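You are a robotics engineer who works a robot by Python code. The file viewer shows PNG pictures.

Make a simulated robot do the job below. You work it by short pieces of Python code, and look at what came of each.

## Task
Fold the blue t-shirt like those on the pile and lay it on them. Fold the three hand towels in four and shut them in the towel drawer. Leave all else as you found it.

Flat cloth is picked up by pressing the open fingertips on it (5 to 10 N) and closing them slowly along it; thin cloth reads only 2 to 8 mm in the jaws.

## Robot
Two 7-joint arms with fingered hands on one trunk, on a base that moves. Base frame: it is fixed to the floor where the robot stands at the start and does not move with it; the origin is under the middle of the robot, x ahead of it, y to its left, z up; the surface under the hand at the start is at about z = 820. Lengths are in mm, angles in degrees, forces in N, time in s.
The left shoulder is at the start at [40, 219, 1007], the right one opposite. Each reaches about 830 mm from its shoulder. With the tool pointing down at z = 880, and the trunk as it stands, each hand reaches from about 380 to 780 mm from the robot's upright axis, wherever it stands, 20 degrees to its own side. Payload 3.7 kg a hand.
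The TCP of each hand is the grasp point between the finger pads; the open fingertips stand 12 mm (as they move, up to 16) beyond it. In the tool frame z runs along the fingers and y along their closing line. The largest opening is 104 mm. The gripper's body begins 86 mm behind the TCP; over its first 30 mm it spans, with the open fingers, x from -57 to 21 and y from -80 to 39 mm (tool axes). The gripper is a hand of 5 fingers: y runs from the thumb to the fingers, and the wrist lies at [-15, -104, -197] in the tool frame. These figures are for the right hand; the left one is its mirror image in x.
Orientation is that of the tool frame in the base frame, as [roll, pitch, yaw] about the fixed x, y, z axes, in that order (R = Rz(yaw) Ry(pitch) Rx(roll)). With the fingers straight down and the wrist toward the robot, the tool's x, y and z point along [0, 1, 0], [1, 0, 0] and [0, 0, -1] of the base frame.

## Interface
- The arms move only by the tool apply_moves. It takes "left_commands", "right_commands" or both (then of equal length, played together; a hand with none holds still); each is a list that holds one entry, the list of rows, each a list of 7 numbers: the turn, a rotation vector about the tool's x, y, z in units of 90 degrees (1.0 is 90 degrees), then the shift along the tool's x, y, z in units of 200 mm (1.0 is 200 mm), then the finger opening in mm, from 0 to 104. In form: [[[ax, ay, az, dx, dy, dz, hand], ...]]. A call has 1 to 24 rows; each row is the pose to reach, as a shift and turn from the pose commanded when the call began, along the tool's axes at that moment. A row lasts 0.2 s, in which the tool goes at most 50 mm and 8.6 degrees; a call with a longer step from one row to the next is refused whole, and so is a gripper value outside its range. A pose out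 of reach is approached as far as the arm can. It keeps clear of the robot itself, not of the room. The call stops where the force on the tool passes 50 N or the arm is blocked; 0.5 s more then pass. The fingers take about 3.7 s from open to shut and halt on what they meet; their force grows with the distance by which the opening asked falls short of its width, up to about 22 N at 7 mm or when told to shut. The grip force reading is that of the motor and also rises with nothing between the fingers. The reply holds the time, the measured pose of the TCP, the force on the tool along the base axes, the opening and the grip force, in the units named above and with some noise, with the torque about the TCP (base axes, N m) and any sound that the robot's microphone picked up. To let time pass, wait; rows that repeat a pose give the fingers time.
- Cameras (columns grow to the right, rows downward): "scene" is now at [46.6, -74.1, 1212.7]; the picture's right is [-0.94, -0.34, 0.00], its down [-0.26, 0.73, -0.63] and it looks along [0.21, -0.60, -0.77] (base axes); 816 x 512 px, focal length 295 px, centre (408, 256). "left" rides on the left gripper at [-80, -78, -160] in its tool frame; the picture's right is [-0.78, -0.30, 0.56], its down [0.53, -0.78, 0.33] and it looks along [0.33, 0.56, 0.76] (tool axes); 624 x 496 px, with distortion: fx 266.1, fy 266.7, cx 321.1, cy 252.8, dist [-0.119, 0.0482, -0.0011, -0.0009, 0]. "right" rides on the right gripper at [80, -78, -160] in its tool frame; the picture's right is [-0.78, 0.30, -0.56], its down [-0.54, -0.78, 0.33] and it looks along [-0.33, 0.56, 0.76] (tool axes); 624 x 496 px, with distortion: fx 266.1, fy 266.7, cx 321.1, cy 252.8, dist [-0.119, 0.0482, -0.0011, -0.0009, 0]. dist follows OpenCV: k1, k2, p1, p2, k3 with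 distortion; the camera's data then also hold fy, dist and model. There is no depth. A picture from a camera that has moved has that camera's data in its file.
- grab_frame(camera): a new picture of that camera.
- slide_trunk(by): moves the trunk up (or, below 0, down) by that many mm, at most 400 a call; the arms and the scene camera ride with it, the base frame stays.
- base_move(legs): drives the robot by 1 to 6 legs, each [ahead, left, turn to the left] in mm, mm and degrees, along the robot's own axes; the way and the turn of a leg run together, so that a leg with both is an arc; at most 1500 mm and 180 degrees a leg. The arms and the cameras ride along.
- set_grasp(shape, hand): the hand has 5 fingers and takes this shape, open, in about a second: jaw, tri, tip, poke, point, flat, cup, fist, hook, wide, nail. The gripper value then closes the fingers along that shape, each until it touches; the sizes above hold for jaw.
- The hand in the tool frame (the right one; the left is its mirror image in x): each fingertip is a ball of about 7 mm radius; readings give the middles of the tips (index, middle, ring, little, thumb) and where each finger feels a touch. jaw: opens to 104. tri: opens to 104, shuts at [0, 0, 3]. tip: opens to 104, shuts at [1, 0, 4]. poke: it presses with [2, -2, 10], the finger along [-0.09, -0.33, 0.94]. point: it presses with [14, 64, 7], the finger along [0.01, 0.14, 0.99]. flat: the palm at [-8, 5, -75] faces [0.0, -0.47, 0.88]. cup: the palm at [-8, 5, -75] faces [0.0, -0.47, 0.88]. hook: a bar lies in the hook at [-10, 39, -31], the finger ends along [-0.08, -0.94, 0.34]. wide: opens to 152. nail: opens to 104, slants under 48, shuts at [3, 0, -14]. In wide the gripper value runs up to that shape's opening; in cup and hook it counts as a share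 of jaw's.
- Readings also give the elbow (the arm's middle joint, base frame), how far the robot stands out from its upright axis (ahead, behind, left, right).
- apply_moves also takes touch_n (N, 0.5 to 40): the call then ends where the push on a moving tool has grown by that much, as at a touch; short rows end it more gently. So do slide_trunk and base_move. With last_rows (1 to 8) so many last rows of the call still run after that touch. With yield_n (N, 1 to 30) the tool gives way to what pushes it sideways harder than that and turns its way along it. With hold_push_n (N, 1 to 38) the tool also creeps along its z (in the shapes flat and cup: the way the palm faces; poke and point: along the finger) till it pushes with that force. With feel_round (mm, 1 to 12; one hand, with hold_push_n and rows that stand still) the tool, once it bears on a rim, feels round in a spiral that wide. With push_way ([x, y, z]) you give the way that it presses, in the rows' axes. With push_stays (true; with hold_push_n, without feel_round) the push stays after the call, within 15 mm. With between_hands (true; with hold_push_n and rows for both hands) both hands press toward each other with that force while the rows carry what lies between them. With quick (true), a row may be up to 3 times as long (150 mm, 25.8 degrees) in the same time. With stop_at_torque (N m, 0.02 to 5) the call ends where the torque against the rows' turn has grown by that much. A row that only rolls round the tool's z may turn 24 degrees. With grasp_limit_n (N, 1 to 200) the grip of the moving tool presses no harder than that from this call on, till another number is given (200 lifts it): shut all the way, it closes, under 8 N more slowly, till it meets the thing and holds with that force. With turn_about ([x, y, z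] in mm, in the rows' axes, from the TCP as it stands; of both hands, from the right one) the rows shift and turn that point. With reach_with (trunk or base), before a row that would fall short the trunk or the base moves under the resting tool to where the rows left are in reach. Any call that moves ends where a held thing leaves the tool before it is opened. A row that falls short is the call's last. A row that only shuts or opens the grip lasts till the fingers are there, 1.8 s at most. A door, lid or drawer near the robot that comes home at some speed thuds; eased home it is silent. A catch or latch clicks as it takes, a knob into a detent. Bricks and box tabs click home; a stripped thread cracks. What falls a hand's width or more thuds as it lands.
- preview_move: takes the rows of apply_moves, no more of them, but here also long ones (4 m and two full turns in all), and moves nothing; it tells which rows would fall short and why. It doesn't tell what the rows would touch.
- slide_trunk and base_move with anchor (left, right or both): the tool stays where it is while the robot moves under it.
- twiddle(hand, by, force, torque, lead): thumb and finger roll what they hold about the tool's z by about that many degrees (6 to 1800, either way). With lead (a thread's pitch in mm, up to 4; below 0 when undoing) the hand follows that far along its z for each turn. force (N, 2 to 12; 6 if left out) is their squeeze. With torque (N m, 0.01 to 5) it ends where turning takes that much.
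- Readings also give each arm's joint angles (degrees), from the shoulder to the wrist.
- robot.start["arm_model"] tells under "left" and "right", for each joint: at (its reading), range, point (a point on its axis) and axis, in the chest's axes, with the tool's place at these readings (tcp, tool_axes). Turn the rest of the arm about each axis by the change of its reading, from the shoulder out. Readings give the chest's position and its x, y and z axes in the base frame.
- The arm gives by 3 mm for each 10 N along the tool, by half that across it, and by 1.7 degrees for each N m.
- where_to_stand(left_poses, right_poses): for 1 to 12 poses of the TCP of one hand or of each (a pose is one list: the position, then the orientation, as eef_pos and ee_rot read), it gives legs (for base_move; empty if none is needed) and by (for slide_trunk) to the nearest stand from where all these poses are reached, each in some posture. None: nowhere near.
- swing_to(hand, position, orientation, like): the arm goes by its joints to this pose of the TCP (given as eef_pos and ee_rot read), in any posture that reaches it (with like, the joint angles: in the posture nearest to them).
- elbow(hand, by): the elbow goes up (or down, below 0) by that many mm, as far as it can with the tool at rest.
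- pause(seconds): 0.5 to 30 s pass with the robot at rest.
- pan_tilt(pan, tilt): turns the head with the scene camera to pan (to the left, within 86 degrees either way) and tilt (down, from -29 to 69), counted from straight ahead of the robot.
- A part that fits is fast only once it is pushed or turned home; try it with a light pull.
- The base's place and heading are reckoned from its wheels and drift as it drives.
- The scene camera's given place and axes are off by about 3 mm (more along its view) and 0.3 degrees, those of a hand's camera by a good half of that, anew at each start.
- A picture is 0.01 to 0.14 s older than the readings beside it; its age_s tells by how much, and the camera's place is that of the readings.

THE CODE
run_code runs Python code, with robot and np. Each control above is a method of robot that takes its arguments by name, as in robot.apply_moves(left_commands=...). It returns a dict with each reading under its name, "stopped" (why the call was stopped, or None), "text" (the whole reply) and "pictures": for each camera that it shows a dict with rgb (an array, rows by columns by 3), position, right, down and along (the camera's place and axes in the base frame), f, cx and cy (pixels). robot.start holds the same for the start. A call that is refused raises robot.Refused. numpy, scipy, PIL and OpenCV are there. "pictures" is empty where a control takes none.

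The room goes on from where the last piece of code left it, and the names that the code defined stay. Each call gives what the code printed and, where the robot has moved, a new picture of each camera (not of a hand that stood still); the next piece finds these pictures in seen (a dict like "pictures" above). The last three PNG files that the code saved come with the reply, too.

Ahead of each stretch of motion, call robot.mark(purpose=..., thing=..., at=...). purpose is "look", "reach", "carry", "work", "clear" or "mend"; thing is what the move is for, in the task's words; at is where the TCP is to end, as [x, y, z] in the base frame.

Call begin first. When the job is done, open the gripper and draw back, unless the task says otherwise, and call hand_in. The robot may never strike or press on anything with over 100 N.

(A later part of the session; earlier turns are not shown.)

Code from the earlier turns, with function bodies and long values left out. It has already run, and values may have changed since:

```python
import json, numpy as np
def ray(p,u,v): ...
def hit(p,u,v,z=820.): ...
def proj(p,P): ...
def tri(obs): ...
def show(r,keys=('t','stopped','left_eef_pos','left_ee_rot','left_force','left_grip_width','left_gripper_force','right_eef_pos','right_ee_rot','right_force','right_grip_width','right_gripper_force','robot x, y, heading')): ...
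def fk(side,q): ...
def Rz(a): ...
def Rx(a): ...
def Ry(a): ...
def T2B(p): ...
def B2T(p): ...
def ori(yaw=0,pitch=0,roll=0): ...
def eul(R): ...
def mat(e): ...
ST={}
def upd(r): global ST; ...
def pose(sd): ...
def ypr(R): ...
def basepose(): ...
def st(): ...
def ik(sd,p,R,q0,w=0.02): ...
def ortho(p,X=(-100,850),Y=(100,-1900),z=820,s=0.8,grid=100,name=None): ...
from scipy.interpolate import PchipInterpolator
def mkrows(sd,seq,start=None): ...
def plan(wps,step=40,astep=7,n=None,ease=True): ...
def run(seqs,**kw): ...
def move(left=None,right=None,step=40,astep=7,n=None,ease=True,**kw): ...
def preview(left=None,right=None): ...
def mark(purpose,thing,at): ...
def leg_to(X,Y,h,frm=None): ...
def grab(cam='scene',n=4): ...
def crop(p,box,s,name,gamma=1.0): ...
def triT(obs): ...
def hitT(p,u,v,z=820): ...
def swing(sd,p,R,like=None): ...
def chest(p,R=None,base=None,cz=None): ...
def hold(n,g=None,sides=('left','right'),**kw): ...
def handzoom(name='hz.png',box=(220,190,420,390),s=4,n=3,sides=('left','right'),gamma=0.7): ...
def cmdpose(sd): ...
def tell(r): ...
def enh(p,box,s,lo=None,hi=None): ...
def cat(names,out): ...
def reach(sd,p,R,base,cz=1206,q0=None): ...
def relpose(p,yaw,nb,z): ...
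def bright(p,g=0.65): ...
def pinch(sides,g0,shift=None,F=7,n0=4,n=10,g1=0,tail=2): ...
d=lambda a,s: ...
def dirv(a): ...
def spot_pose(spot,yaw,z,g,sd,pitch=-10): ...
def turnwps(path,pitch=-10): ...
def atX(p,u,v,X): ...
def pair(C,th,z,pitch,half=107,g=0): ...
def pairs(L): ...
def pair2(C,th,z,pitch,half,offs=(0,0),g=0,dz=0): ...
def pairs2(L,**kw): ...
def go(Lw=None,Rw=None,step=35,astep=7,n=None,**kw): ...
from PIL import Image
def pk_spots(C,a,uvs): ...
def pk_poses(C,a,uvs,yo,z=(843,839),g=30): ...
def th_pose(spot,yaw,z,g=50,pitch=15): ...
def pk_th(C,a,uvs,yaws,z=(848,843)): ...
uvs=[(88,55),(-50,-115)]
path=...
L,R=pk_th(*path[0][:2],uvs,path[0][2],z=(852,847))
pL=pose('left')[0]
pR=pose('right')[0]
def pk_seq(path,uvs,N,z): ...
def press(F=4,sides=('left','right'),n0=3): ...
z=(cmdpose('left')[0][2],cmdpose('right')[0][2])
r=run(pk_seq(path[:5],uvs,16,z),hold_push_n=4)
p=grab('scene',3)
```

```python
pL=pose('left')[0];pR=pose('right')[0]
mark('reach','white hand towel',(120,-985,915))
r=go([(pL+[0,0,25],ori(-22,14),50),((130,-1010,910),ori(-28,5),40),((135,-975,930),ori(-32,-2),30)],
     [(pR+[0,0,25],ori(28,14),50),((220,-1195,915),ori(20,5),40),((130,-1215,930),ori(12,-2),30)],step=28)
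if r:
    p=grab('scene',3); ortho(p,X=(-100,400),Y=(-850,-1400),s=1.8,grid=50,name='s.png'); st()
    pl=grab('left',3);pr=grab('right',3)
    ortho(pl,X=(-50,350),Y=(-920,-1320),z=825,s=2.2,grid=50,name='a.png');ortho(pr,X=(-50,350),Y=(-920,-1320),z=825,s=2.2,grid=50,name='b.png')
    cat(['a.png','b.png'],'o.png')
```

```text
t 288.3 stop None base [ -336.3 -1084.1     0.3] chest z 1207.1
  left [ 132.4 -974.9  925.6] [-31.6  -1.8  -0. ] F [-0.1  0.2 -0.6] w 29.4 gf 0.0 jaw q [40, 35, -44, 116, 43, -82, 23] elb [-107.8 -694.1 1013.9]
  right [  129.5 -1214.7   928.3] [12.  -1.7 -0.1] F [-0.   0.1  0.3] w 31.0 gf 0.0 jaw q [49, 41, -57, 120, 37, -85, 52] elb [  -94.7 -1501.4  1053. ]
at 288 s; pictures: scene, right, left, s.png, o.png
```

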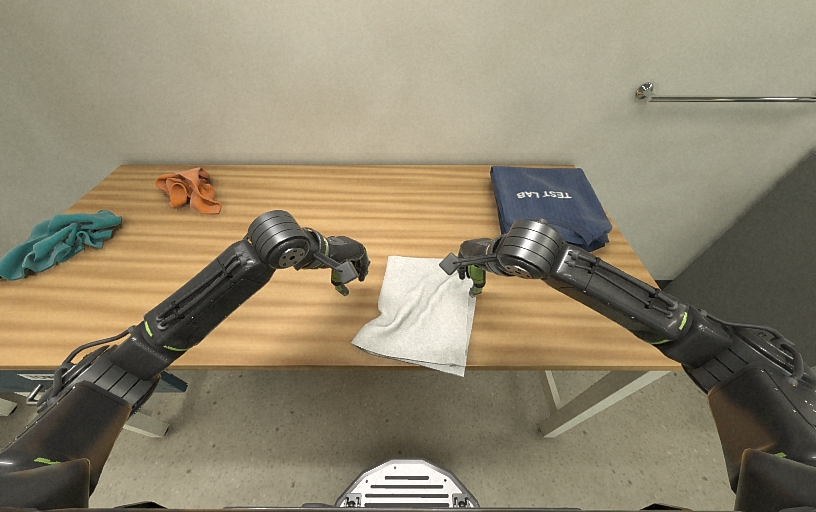

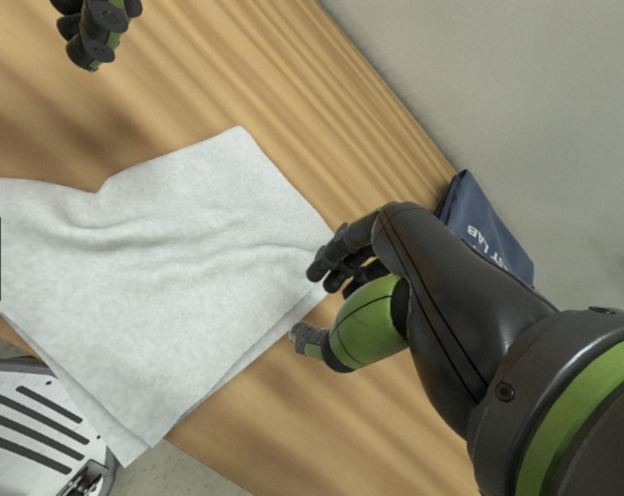

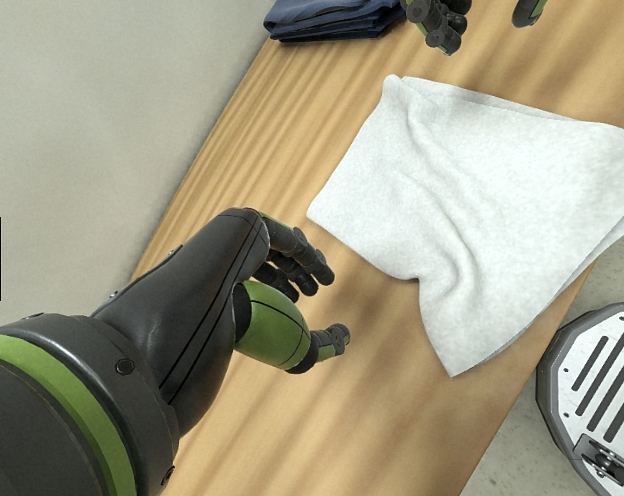

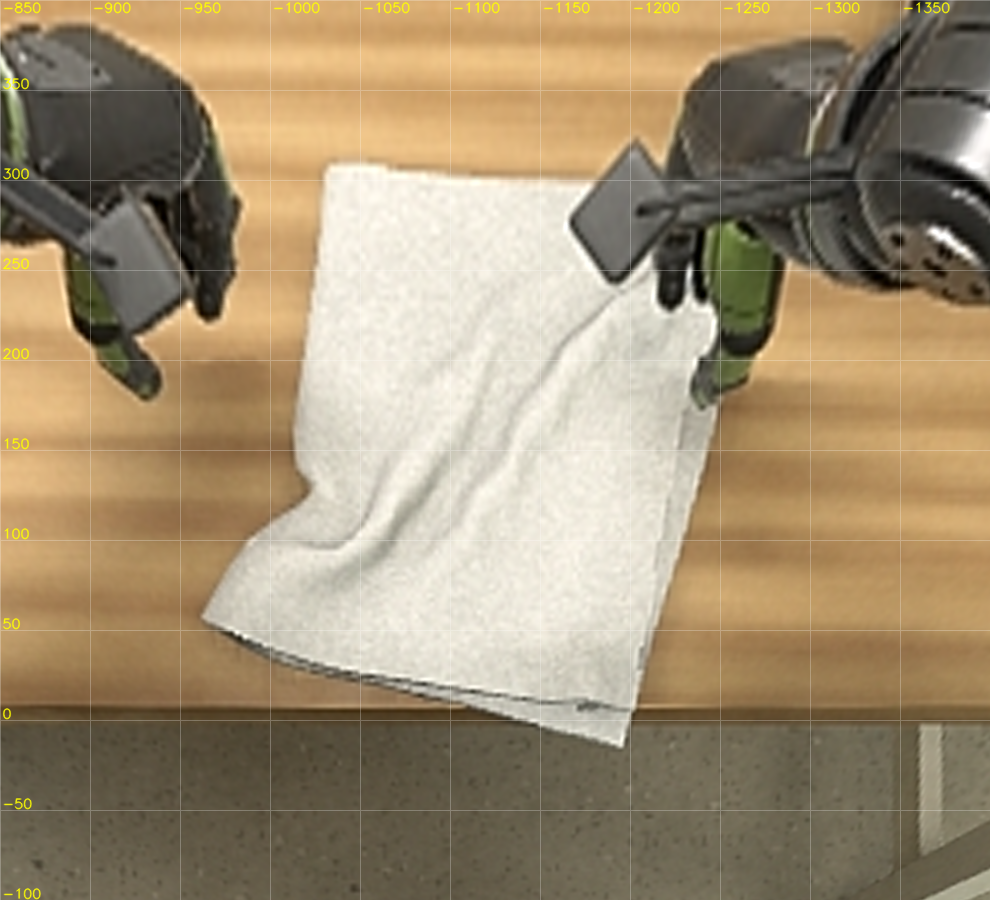

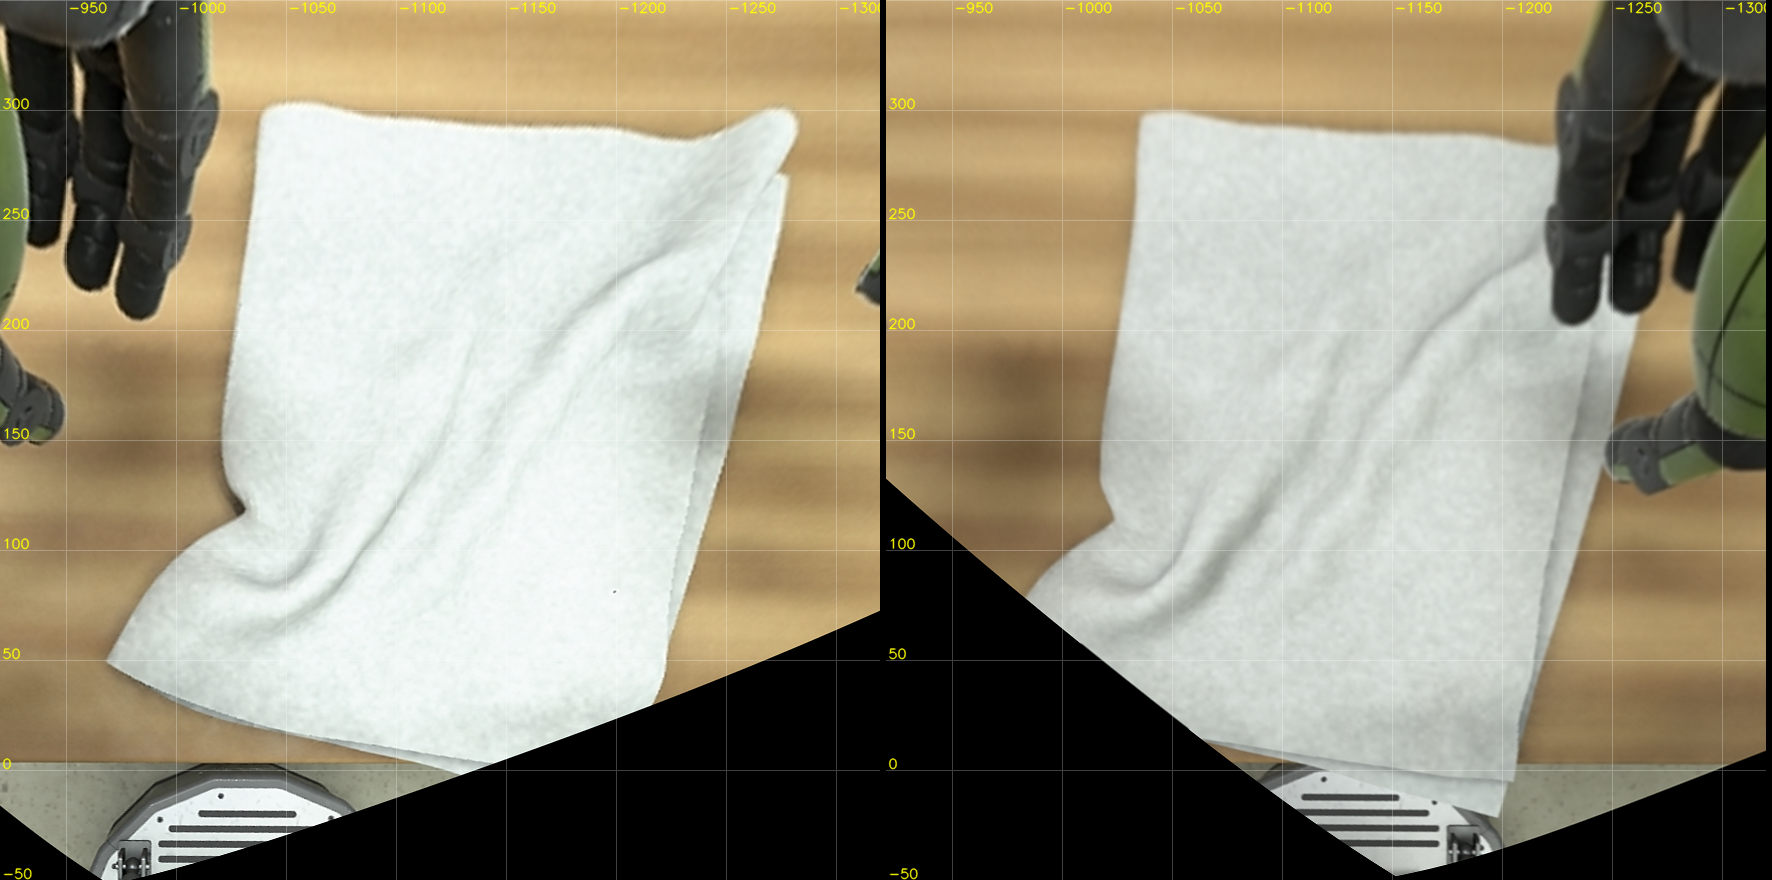

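```python
for sp,yw,sd in [((55,-1012),-36,'left'),((8,-1020),-22,'left'),((65,-1025),-26,'left'),((85,-1182),20,'right'),((33,-1188),28,'right')]:
    for pit in (15,10):
        P=th_pose(sp,yw,846,g=40,pitch=pit); print(sd,sp,pit,reach(sd,P[0],P[1],basepose()), (P[0]+P[1]@np.array([-80 if sd=='left' else 80,-78,-160.])).round())
print([j['range'] for j in robot.start['arm_model']['left']['joints']] if 'joints' in robot.start['arm_model']['left'] else robot.start['arm_model']['left'])
```

```text
left (55, -1012) 15 ([18, 36, -49, 122, 18, -55, 26], np.float64(0.0), np.float64(0.0), array([ 136.,  394., -248.])) [  -65. -1024.   980.]
left (55, -1012) 10 ([22, 34, -50, 121, 22, -62, 25], np.float64(0.0), np.float64(0.0), array([ 154.,  387., -245.])) [  -55. -1031.   990.]
left (8, -1020) 15 ([9, 31, -51, 130, -5, -68, 41], np.float64(0.0), np.float64(0.0), array([  95.,  370., -275.])) [ -106. -1060.   980.]
left (8, -1020) 10 ([14, 30, -52, 129, 1, -75, 41], np.float64(0.0), np.float64(0.0), array([ 118.,  366., -271.])) [  -94. -1065.   990.]
left (65, -1025) 15 ([17, 29, -49, 121, 6, -63, 35], np.float64(0.0), np.float64(0.0), array([ 137.,  363., -267.])) [  -51. -1057.   980.]
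left (65, -1025) 10 ([22, 28, -50, 119, 11, -69, 34], np.float64(0.0), np.float64(0.0), array([ 158.,  358., -261.])) [  -40. -1063.   990.]
right (85, -1182) 15 ([16, 33, -44, 120, 6, -62, 38], np.float64(0.0), np.float64(0.0), array([ 128., -380., -257.])) [  -27. -1138.   980.]
right (85, -1182) 10 ([20, 33, -45, 119, 12, -68, 37], np.float64(0.0), np.float64(0.0), array([ 148., -377., -251.])) [  -15. -1133.   990.]
right (33, -1188) 15 ([10, 40, -44, 128, 9, -57, 34], np.float64(0.0), np.float64(0.0), array([  95., -412., -244.])) [  -84. -1160.   980.]
right (33, -1188) 10 ([15, 39, -46, 128, 15, -64, 33], np.float64(0.0), np.float64(0.0), array([ 117., -408., -241.])) [  -73. -1154.   990.]
{'at': [75.11, 1.31, -53.88, 76.52, 30.9, -98.66, 51.8], 'range': [[-66.0, 170.0], [-23.0, 147.0], [-147.0, 147.0], [2.0, 144.0], [-164.0, 164.0], [-115.0, 115.0], [-172.0, 172.0]], 'point': [[39.3, 152.4, 0.3], [39.3, 220.9, 0.2], [131.2, 223.1, -24.2], [349.2, 211.9, -69.7], [403.7, 143.1, -31.3], [481.2, -12.0, 66.4], [514.6, -12.3, 22.7]], 'axis': [[0.0, -1.0, 0.0018], [0.2563, 0.0017, 0.9666], [-0.9663, -0.0224, 0.2563], [-0.194, -0.5907, -0.7832], [-0.3895, 0.7792, -0.4911], [-0.6288, -0.6146, -0.4763], [-0.6067, 0.0046, 0.7949]], 'slides': [False, False, False, False, False, False, False], 'tcp': [586.8, -27.9, -130.1], 'tool_axes': [[0.0066, 1.0, -0.0008], [1.0, -0.0066, 0.0061], [0.0061, -0.0008, -1.0]]}
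at 288 s; pictures: none, as the robot has not moved
```

```python
def TP(sp,yw,z): return th_pose(sp,yw,z,g=40,pitch=14)
mark('reach','white hand towel',TP((54,-1012),-38,850)[0])
r=go([TP((66,-1005),-37,880),TP((54,-1012),-38,850)],[TP((92,-1188),18,876),TP((86,-1180),19,845)],step=26)
mark('work','white hand towel',TP((9,-1021),-22,846)[0])
press(3)
zl,zr=cmdpose('left')[0][2],cmdpose('right')[0][2]
r=go([TP((9,-1021),-22,zl)],[TP((62,-1184),24,zr)],n=6,hold_push_n=3)
p=grab('scene',3); ortho(p,X=(-100,400),Y=(-850,-1400),s=1.8,grid=50,name='s.png'); st()
pl=grab('left',3);pr=grab('right',3)
ortho(pl,X=(-90,310),Y=(-920,-1320),z=825,s=2.2,grid=50,name='a.png');ortho(pr,X=(-90,310),Y=(-920,-1320),z=825,s=2.2,grid=50,name='b.png')
cat(['a.png','b.png'],'o.png')
```

```text
pressed [('left', array([   74.9, -1029.2,   846.8]), [-0.1, 0.5, 2.0]), ('right', array([  111.3, -1171. ,   842.1]), [-0.8, -0.6, 2.2])]
t 293.4 stop None base [ -336.3 -1084.1     0.3] chest z 1207.6
  left [   35.9 -1031.5   844.9] [-22.3  14.5   0.3] F [2.5 0.8 7. ] w 38.4 gf 0.0 jaw q [5, 29, -47, 131, -5, -68, 37] elb [-251.9 -725.8  926.3]
  right [   87.6 -1172.7   841. ] [23.8 14.1  0.4] F [1.8 0.2 5.5] w 40.0 gf 0.1 jaw q [31, 45, -66, 124, 5, -58, 56] elb [ -162.8 -1516.1  1008.1]
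at 293 s; pictures: scene, right, left, s.png, o.png
```

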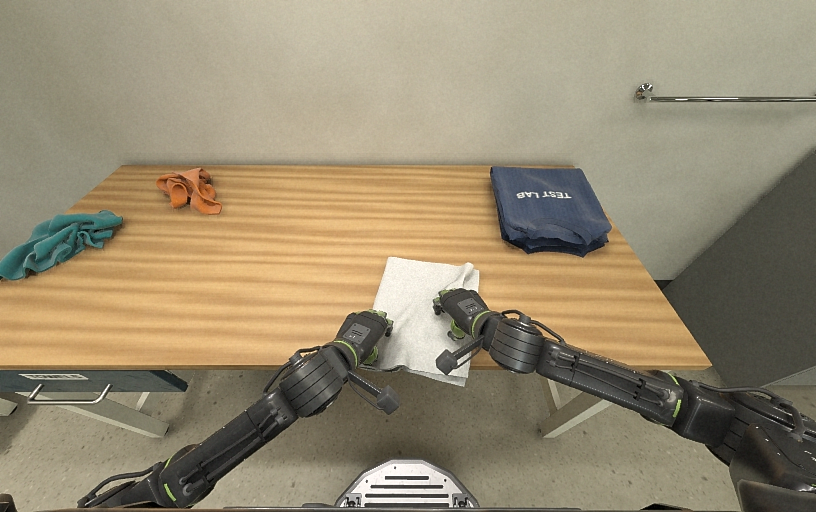

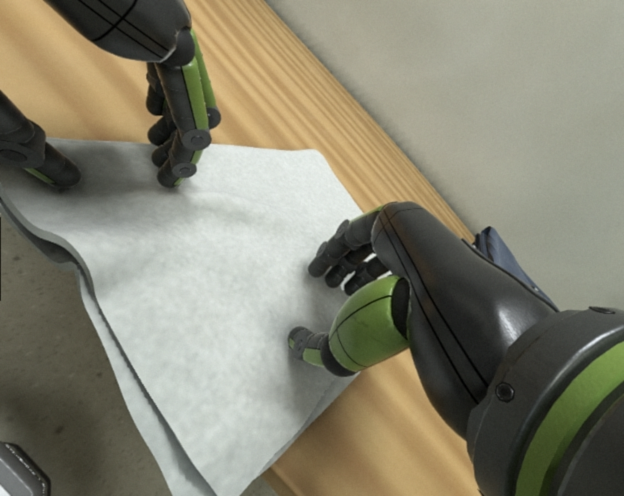

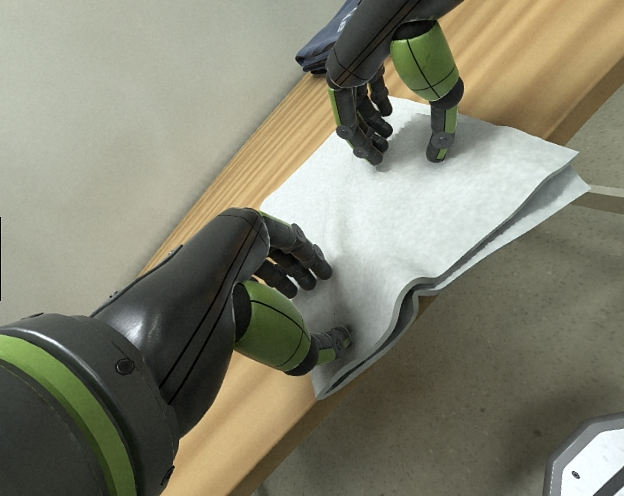

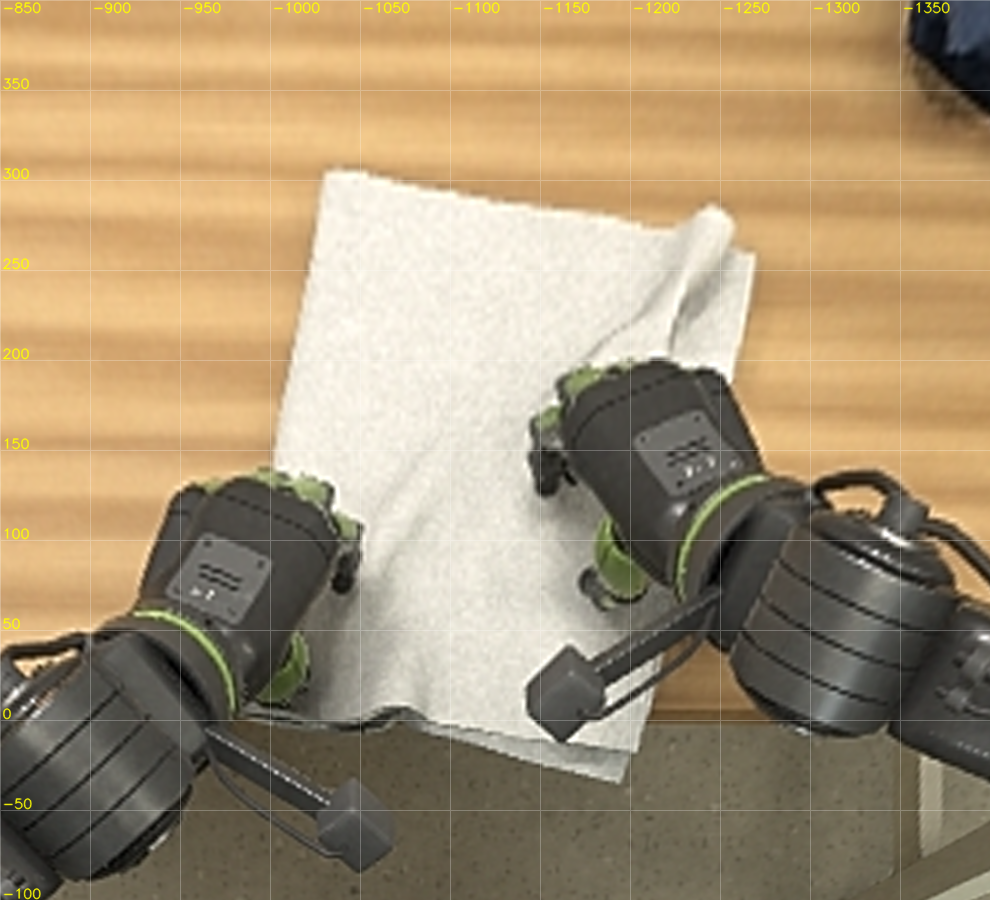

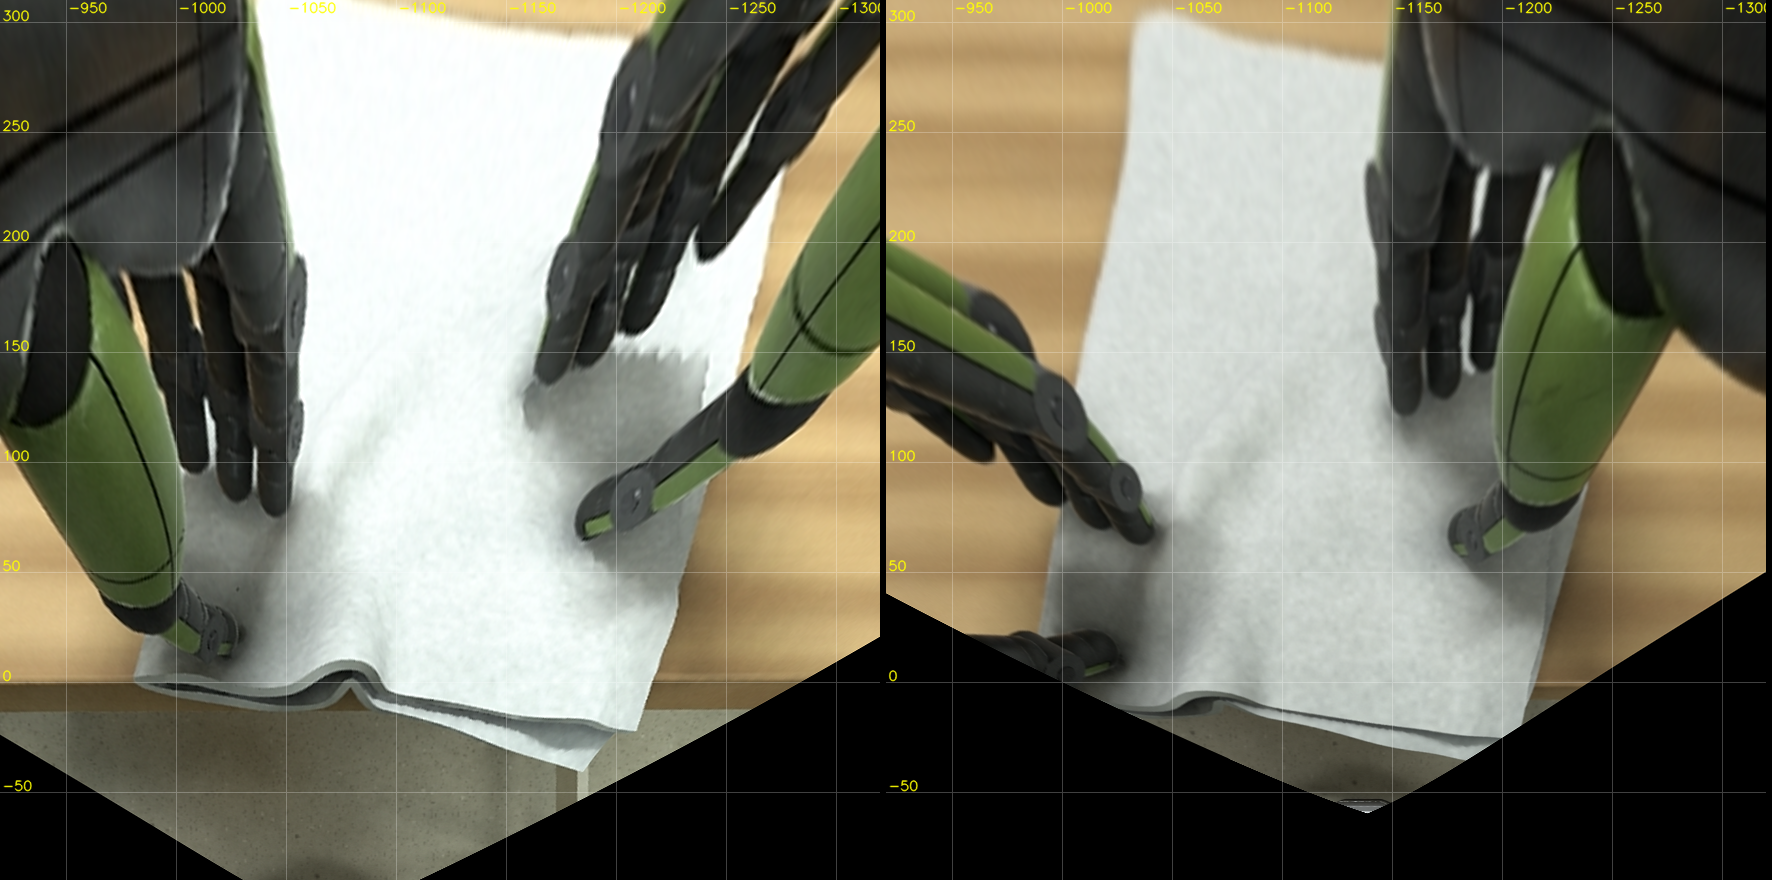

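```python
pL=pose('left')[0]
mark('work','white hand towel',TP((26,-1022),-22,846)[0])
r=go([(pL+[3,0,16],ori(-23,14),40),TP((60,-1028),-26,868),TP((84,-1030),-27,858),TP((85,-1030),-27,848.5)],None,step=20)
press(3,n0=2)
zl,zr=cmdpose('left')[0][2],cmdpose('right')[0][2]
r=go([TP((26,-1021),-22,zl+0.5)],[TP((26,-1186),27,zr+0.7)],n=6,hold_push_n=3)
p=grab('scene',3); ortho(p,X=(-100,400),Y=(-850,-1400),s=1.8,grid=50,name='s.png'); st()
```

```text
pressed [('left', array([  107.3, -1041.8,   846.1]), [-0.4, 0.9, 2.4]), ('right', array([   87.4, -1172.4,   841.5]), [1.3, -0.5, 4.8])]
t 297.8 stop None base [ -336.3 -1084.1     0.3] chest z 1207.6
  left [   53.4 -1032.6   844.4] [-22.1  14.1   0.1] F [ 2.6 -0.4  7.4] w 39.1 gf 0.1 jaw q [7, 27, -45, 128, -2, -68, 34] elb [-242.3 -734.4  923. ]
  right [   50.4 -1174.1   840.8] [27.2 14.  -0.4] F [2.  0.  6.4] w 40.0 gf 0.0 jaw q [27, 48, -67, 129, 2, -58, 56] elb [ -181.5 -1528.8  1010. ]
at 298 s; pictures: scene, right, left, s.png
```

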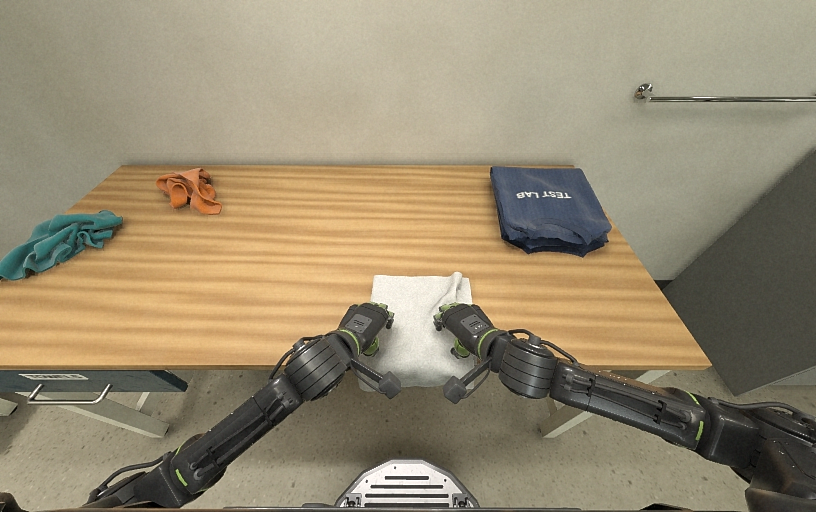

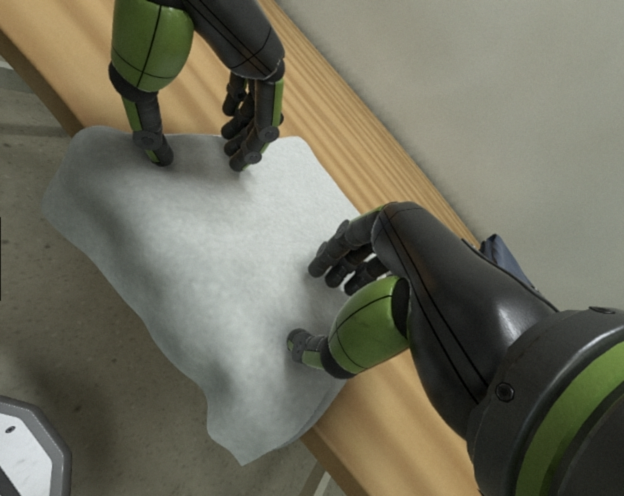

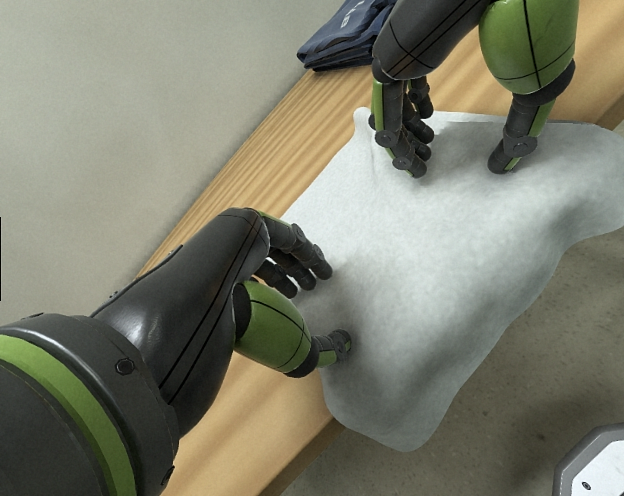

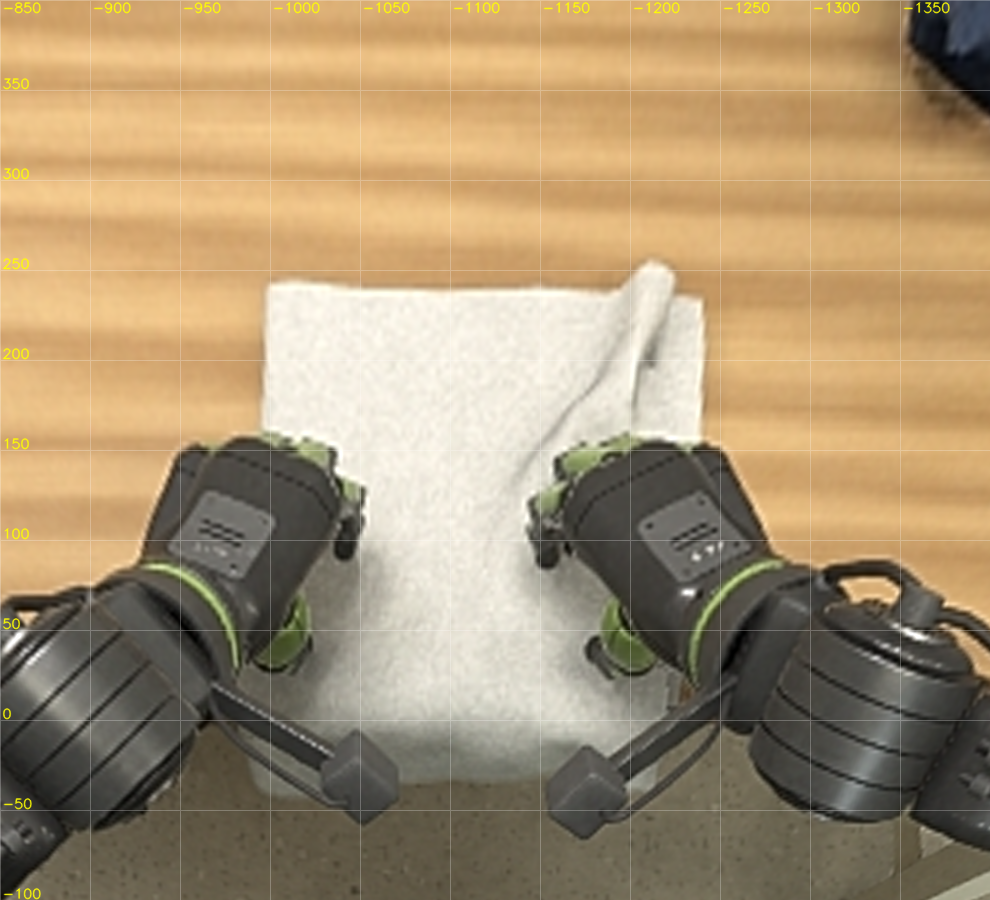

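```python
p0=robot.start['pictures']['scene']
ortho(p0,X=(-1600,900),Y=(900,-2200),z=0,s=0.35,grid=200,name='o.png')
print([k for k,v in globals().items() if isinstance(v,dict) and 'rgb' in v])
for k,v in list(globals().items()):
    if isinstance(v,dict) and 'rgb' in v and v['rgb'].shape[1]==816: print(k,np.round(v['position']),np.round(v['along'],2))
```

```text
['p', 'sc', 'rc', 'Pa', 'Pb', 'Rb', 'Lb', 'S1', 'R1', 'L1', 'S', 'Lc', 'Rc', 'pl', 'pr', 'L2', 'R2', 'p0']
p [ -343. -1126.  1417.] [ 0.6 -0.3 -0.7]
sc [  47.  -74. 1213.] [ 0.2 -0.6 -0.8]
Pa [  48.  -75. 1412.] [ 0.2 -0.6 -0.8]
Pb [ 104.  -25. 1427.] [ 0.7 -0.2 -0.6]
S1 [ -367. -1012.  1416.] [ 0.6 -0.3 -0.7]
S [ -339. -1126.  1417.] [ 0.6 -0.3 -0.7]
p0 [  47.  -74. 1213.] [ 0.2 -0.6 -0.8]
at 298 s; pictures: o.png
```

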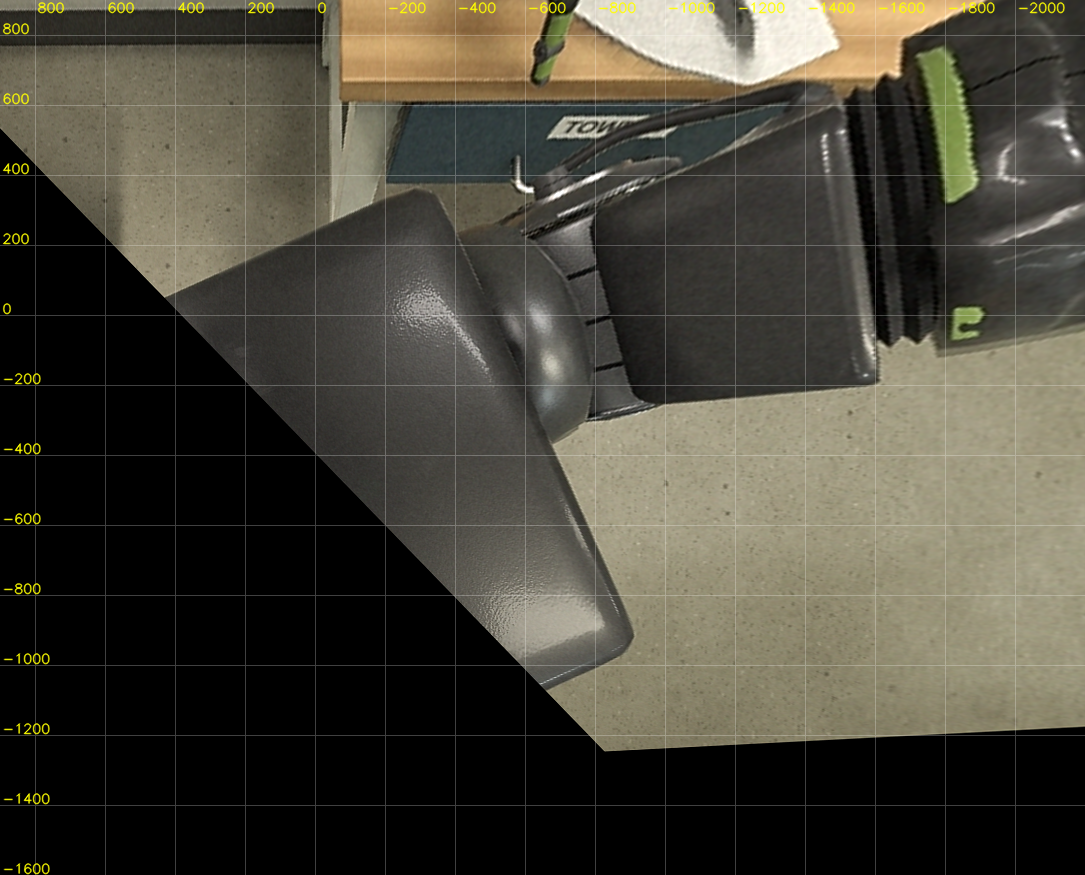

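```python
pL=pose('left')[0];pR=pose('right')[0]
mark('clear','white hand towel',(120,-880,960))
r=go([(pL+[4,0,25],ori(-22,15),44),((95,-960,925),ori(-18,30),60),((150,-900,950),ori(-10,50),70)],
     [(pR+[4,0,25],ori(26,15),44),((85,-1230,925),ori(20,22),50),((120,-1300,960),ori(12,30),60)],step=34)
mark('look','towel drawer',(150,-900,950))
r=upd(robot.pan_tilt(pan=80,tilt=48))
p=grab('scene',2); ortho(p,X=(-1600,900),Y=(1200,-1600),z=0,s=0.35,grid=200,name='o.png'); st()
```

```text
t 302.9 stop None base [ -336.3 -1084.1     0.3] chest z 1206.5
  left [ 148.9 -899.3  947.5] [-10.5  49.7   0.5] F [-0.3  0.2 -0.4] w 69.1 gf 0.1 jaw q [-8, 32, -16, 126, -22, -28, 48] elb [-312.7 -703.   935.1]
  right [  119.2 -1301.    958.7] [12.2 30.3  0.1] F [ 0.3 -0.1 -0.1] w 59.2 gf 0.1 jaw q [25, 70, -50, 136, -2, -50, 73] elb [ -228.1 -1597.3  1100.9]
at 303 s; pictures: scene, right, left, o.png
```

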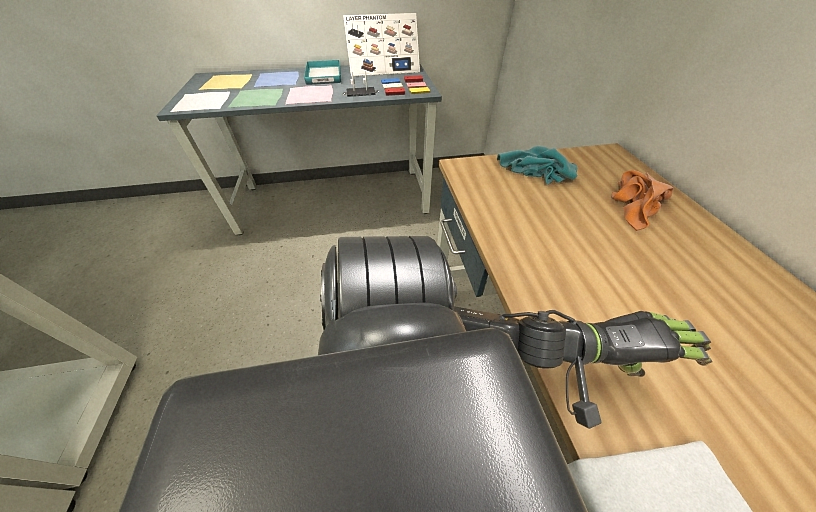

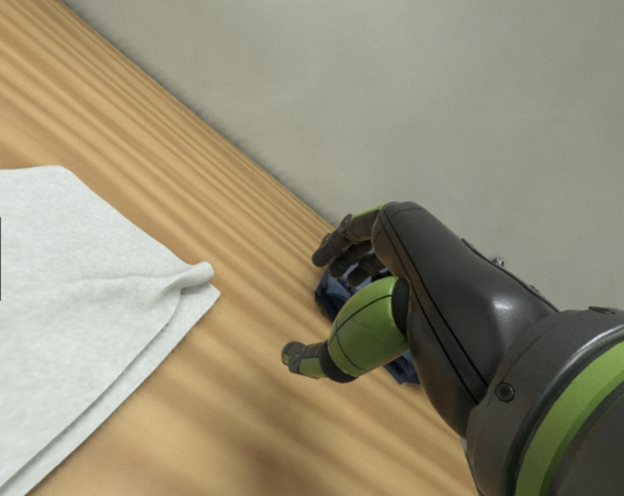

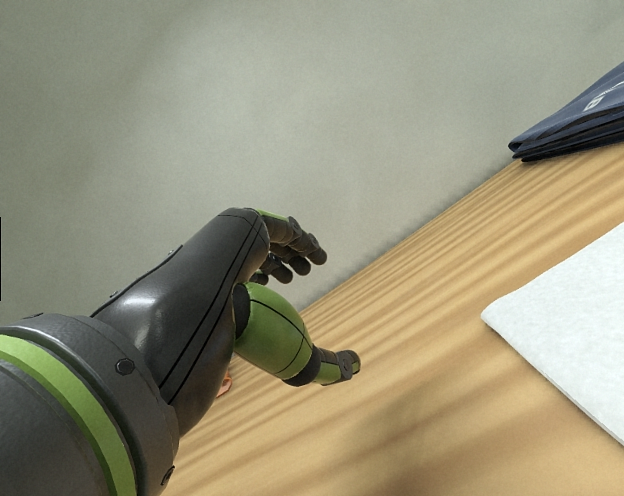

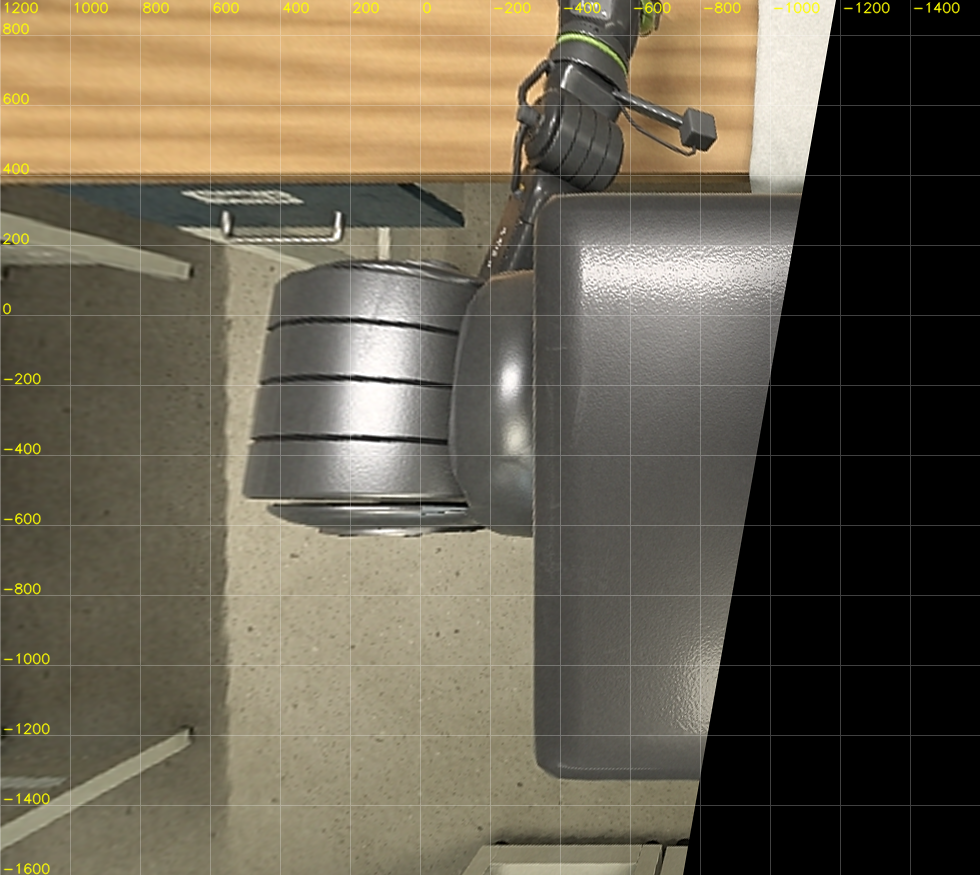

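```python
mark('reach','towel drawer',(-275,-285,790))
r=upd(robot.pan_tilt(pan=0,tilt=48))
r=upd(robot.base_move(legs=[leg_to(-750,-470,0)])); tell(r)
r=upd(robot.slide_trunk(by=-170)); tell(r); st()
p=grab('scene',4); Image.fromarray(p['rgb']).resize((1632,1024),Image.BICUBIC).save('s.png'); Sd=p
```

```text
t 311.7 stop None base [-744.4 -476.1    0.4] chest z 1035.9
  left [-268.5 -284.8  778.2] [-10.2  49.8   0.5] F [-0.   0.1 -0.9] w 69.1 gf 0.0 jaw q [-8, 32, -16, 126, -22, -28, 48] elb [-730.5  -92.1  764.1]
  right [-296.3 -686.5  789.6] [12.6 30.4 -0. ] F [ 0.1 -0.   0. ] w 59.2 gf 0.1 jaw q [25, 70, -50, 136, -2, -50, 73] elb [-639.7 -986.   930. ]
at 312 s; pictures: scene, right, left, s.png
```

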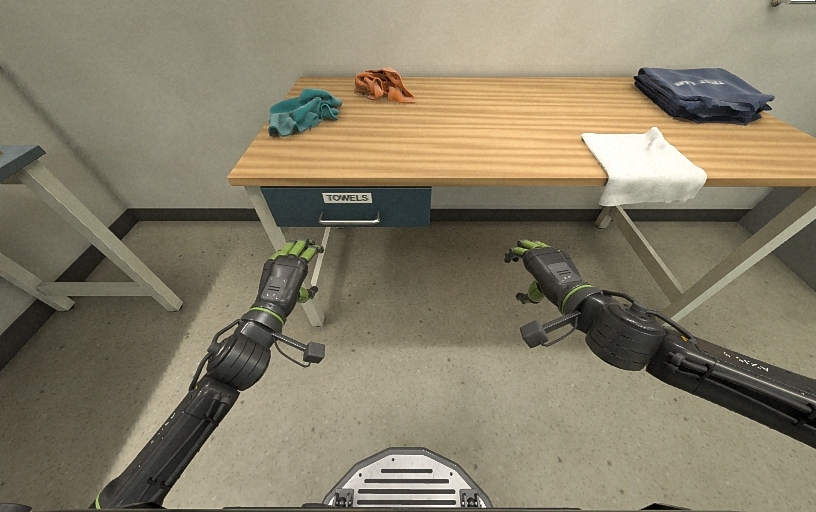

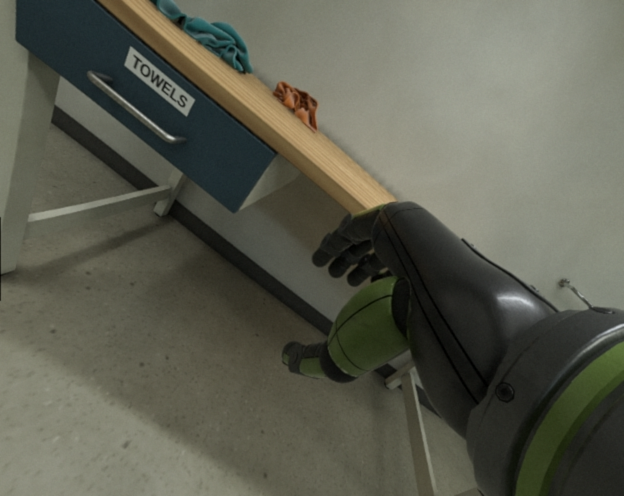

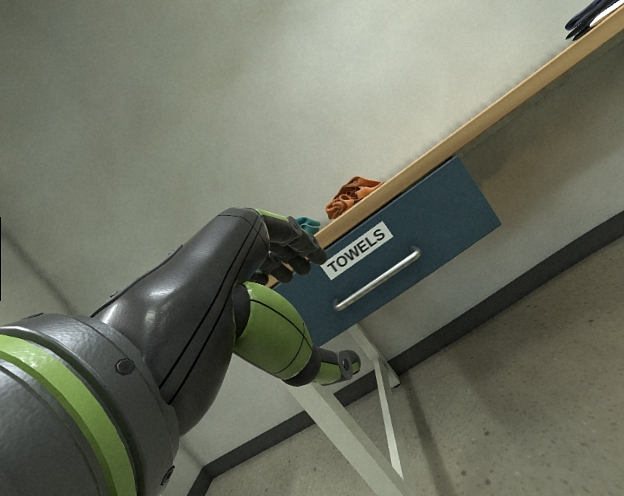

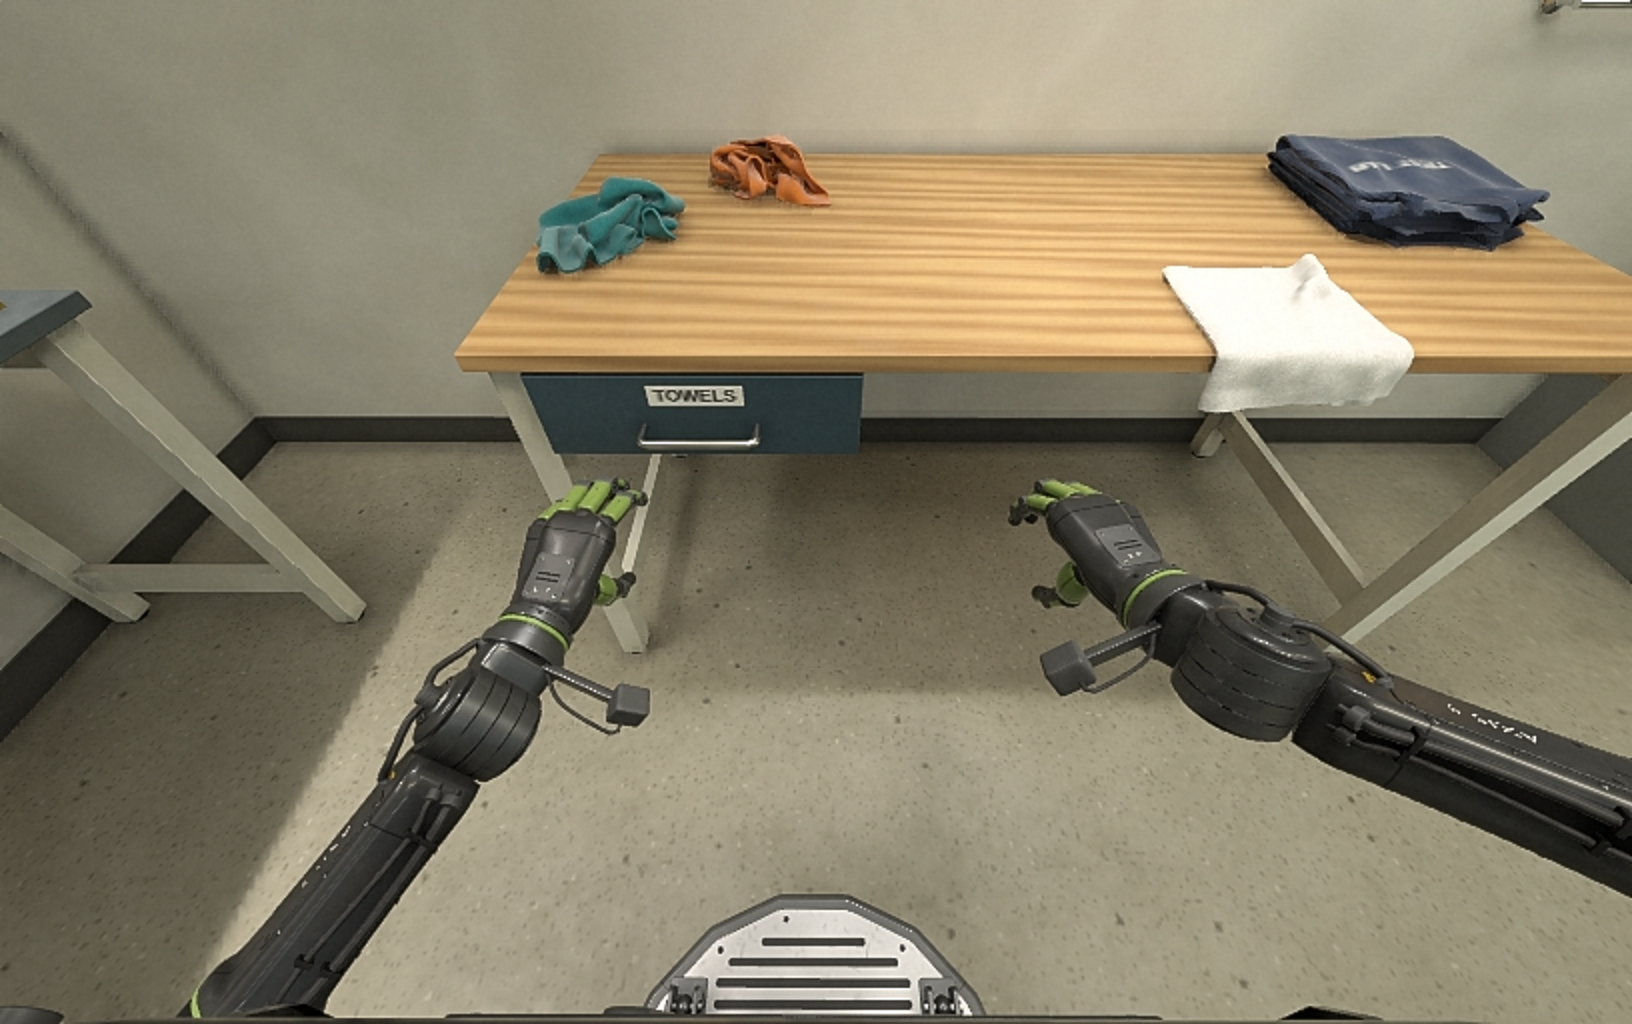

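```python
pl=grab('left',4);pr=grab('right',4)
crop(pl,(310,140,510,340),5,'a.png',0.8);crop(pr,(60,20,290,220),5,'b.png',0.6);cat(['a.png','b.png'],'z.png')
crop(Sd,(250,170,450,240),8,'s.png')
```

```text
at 312 s; pictures: s.png
```

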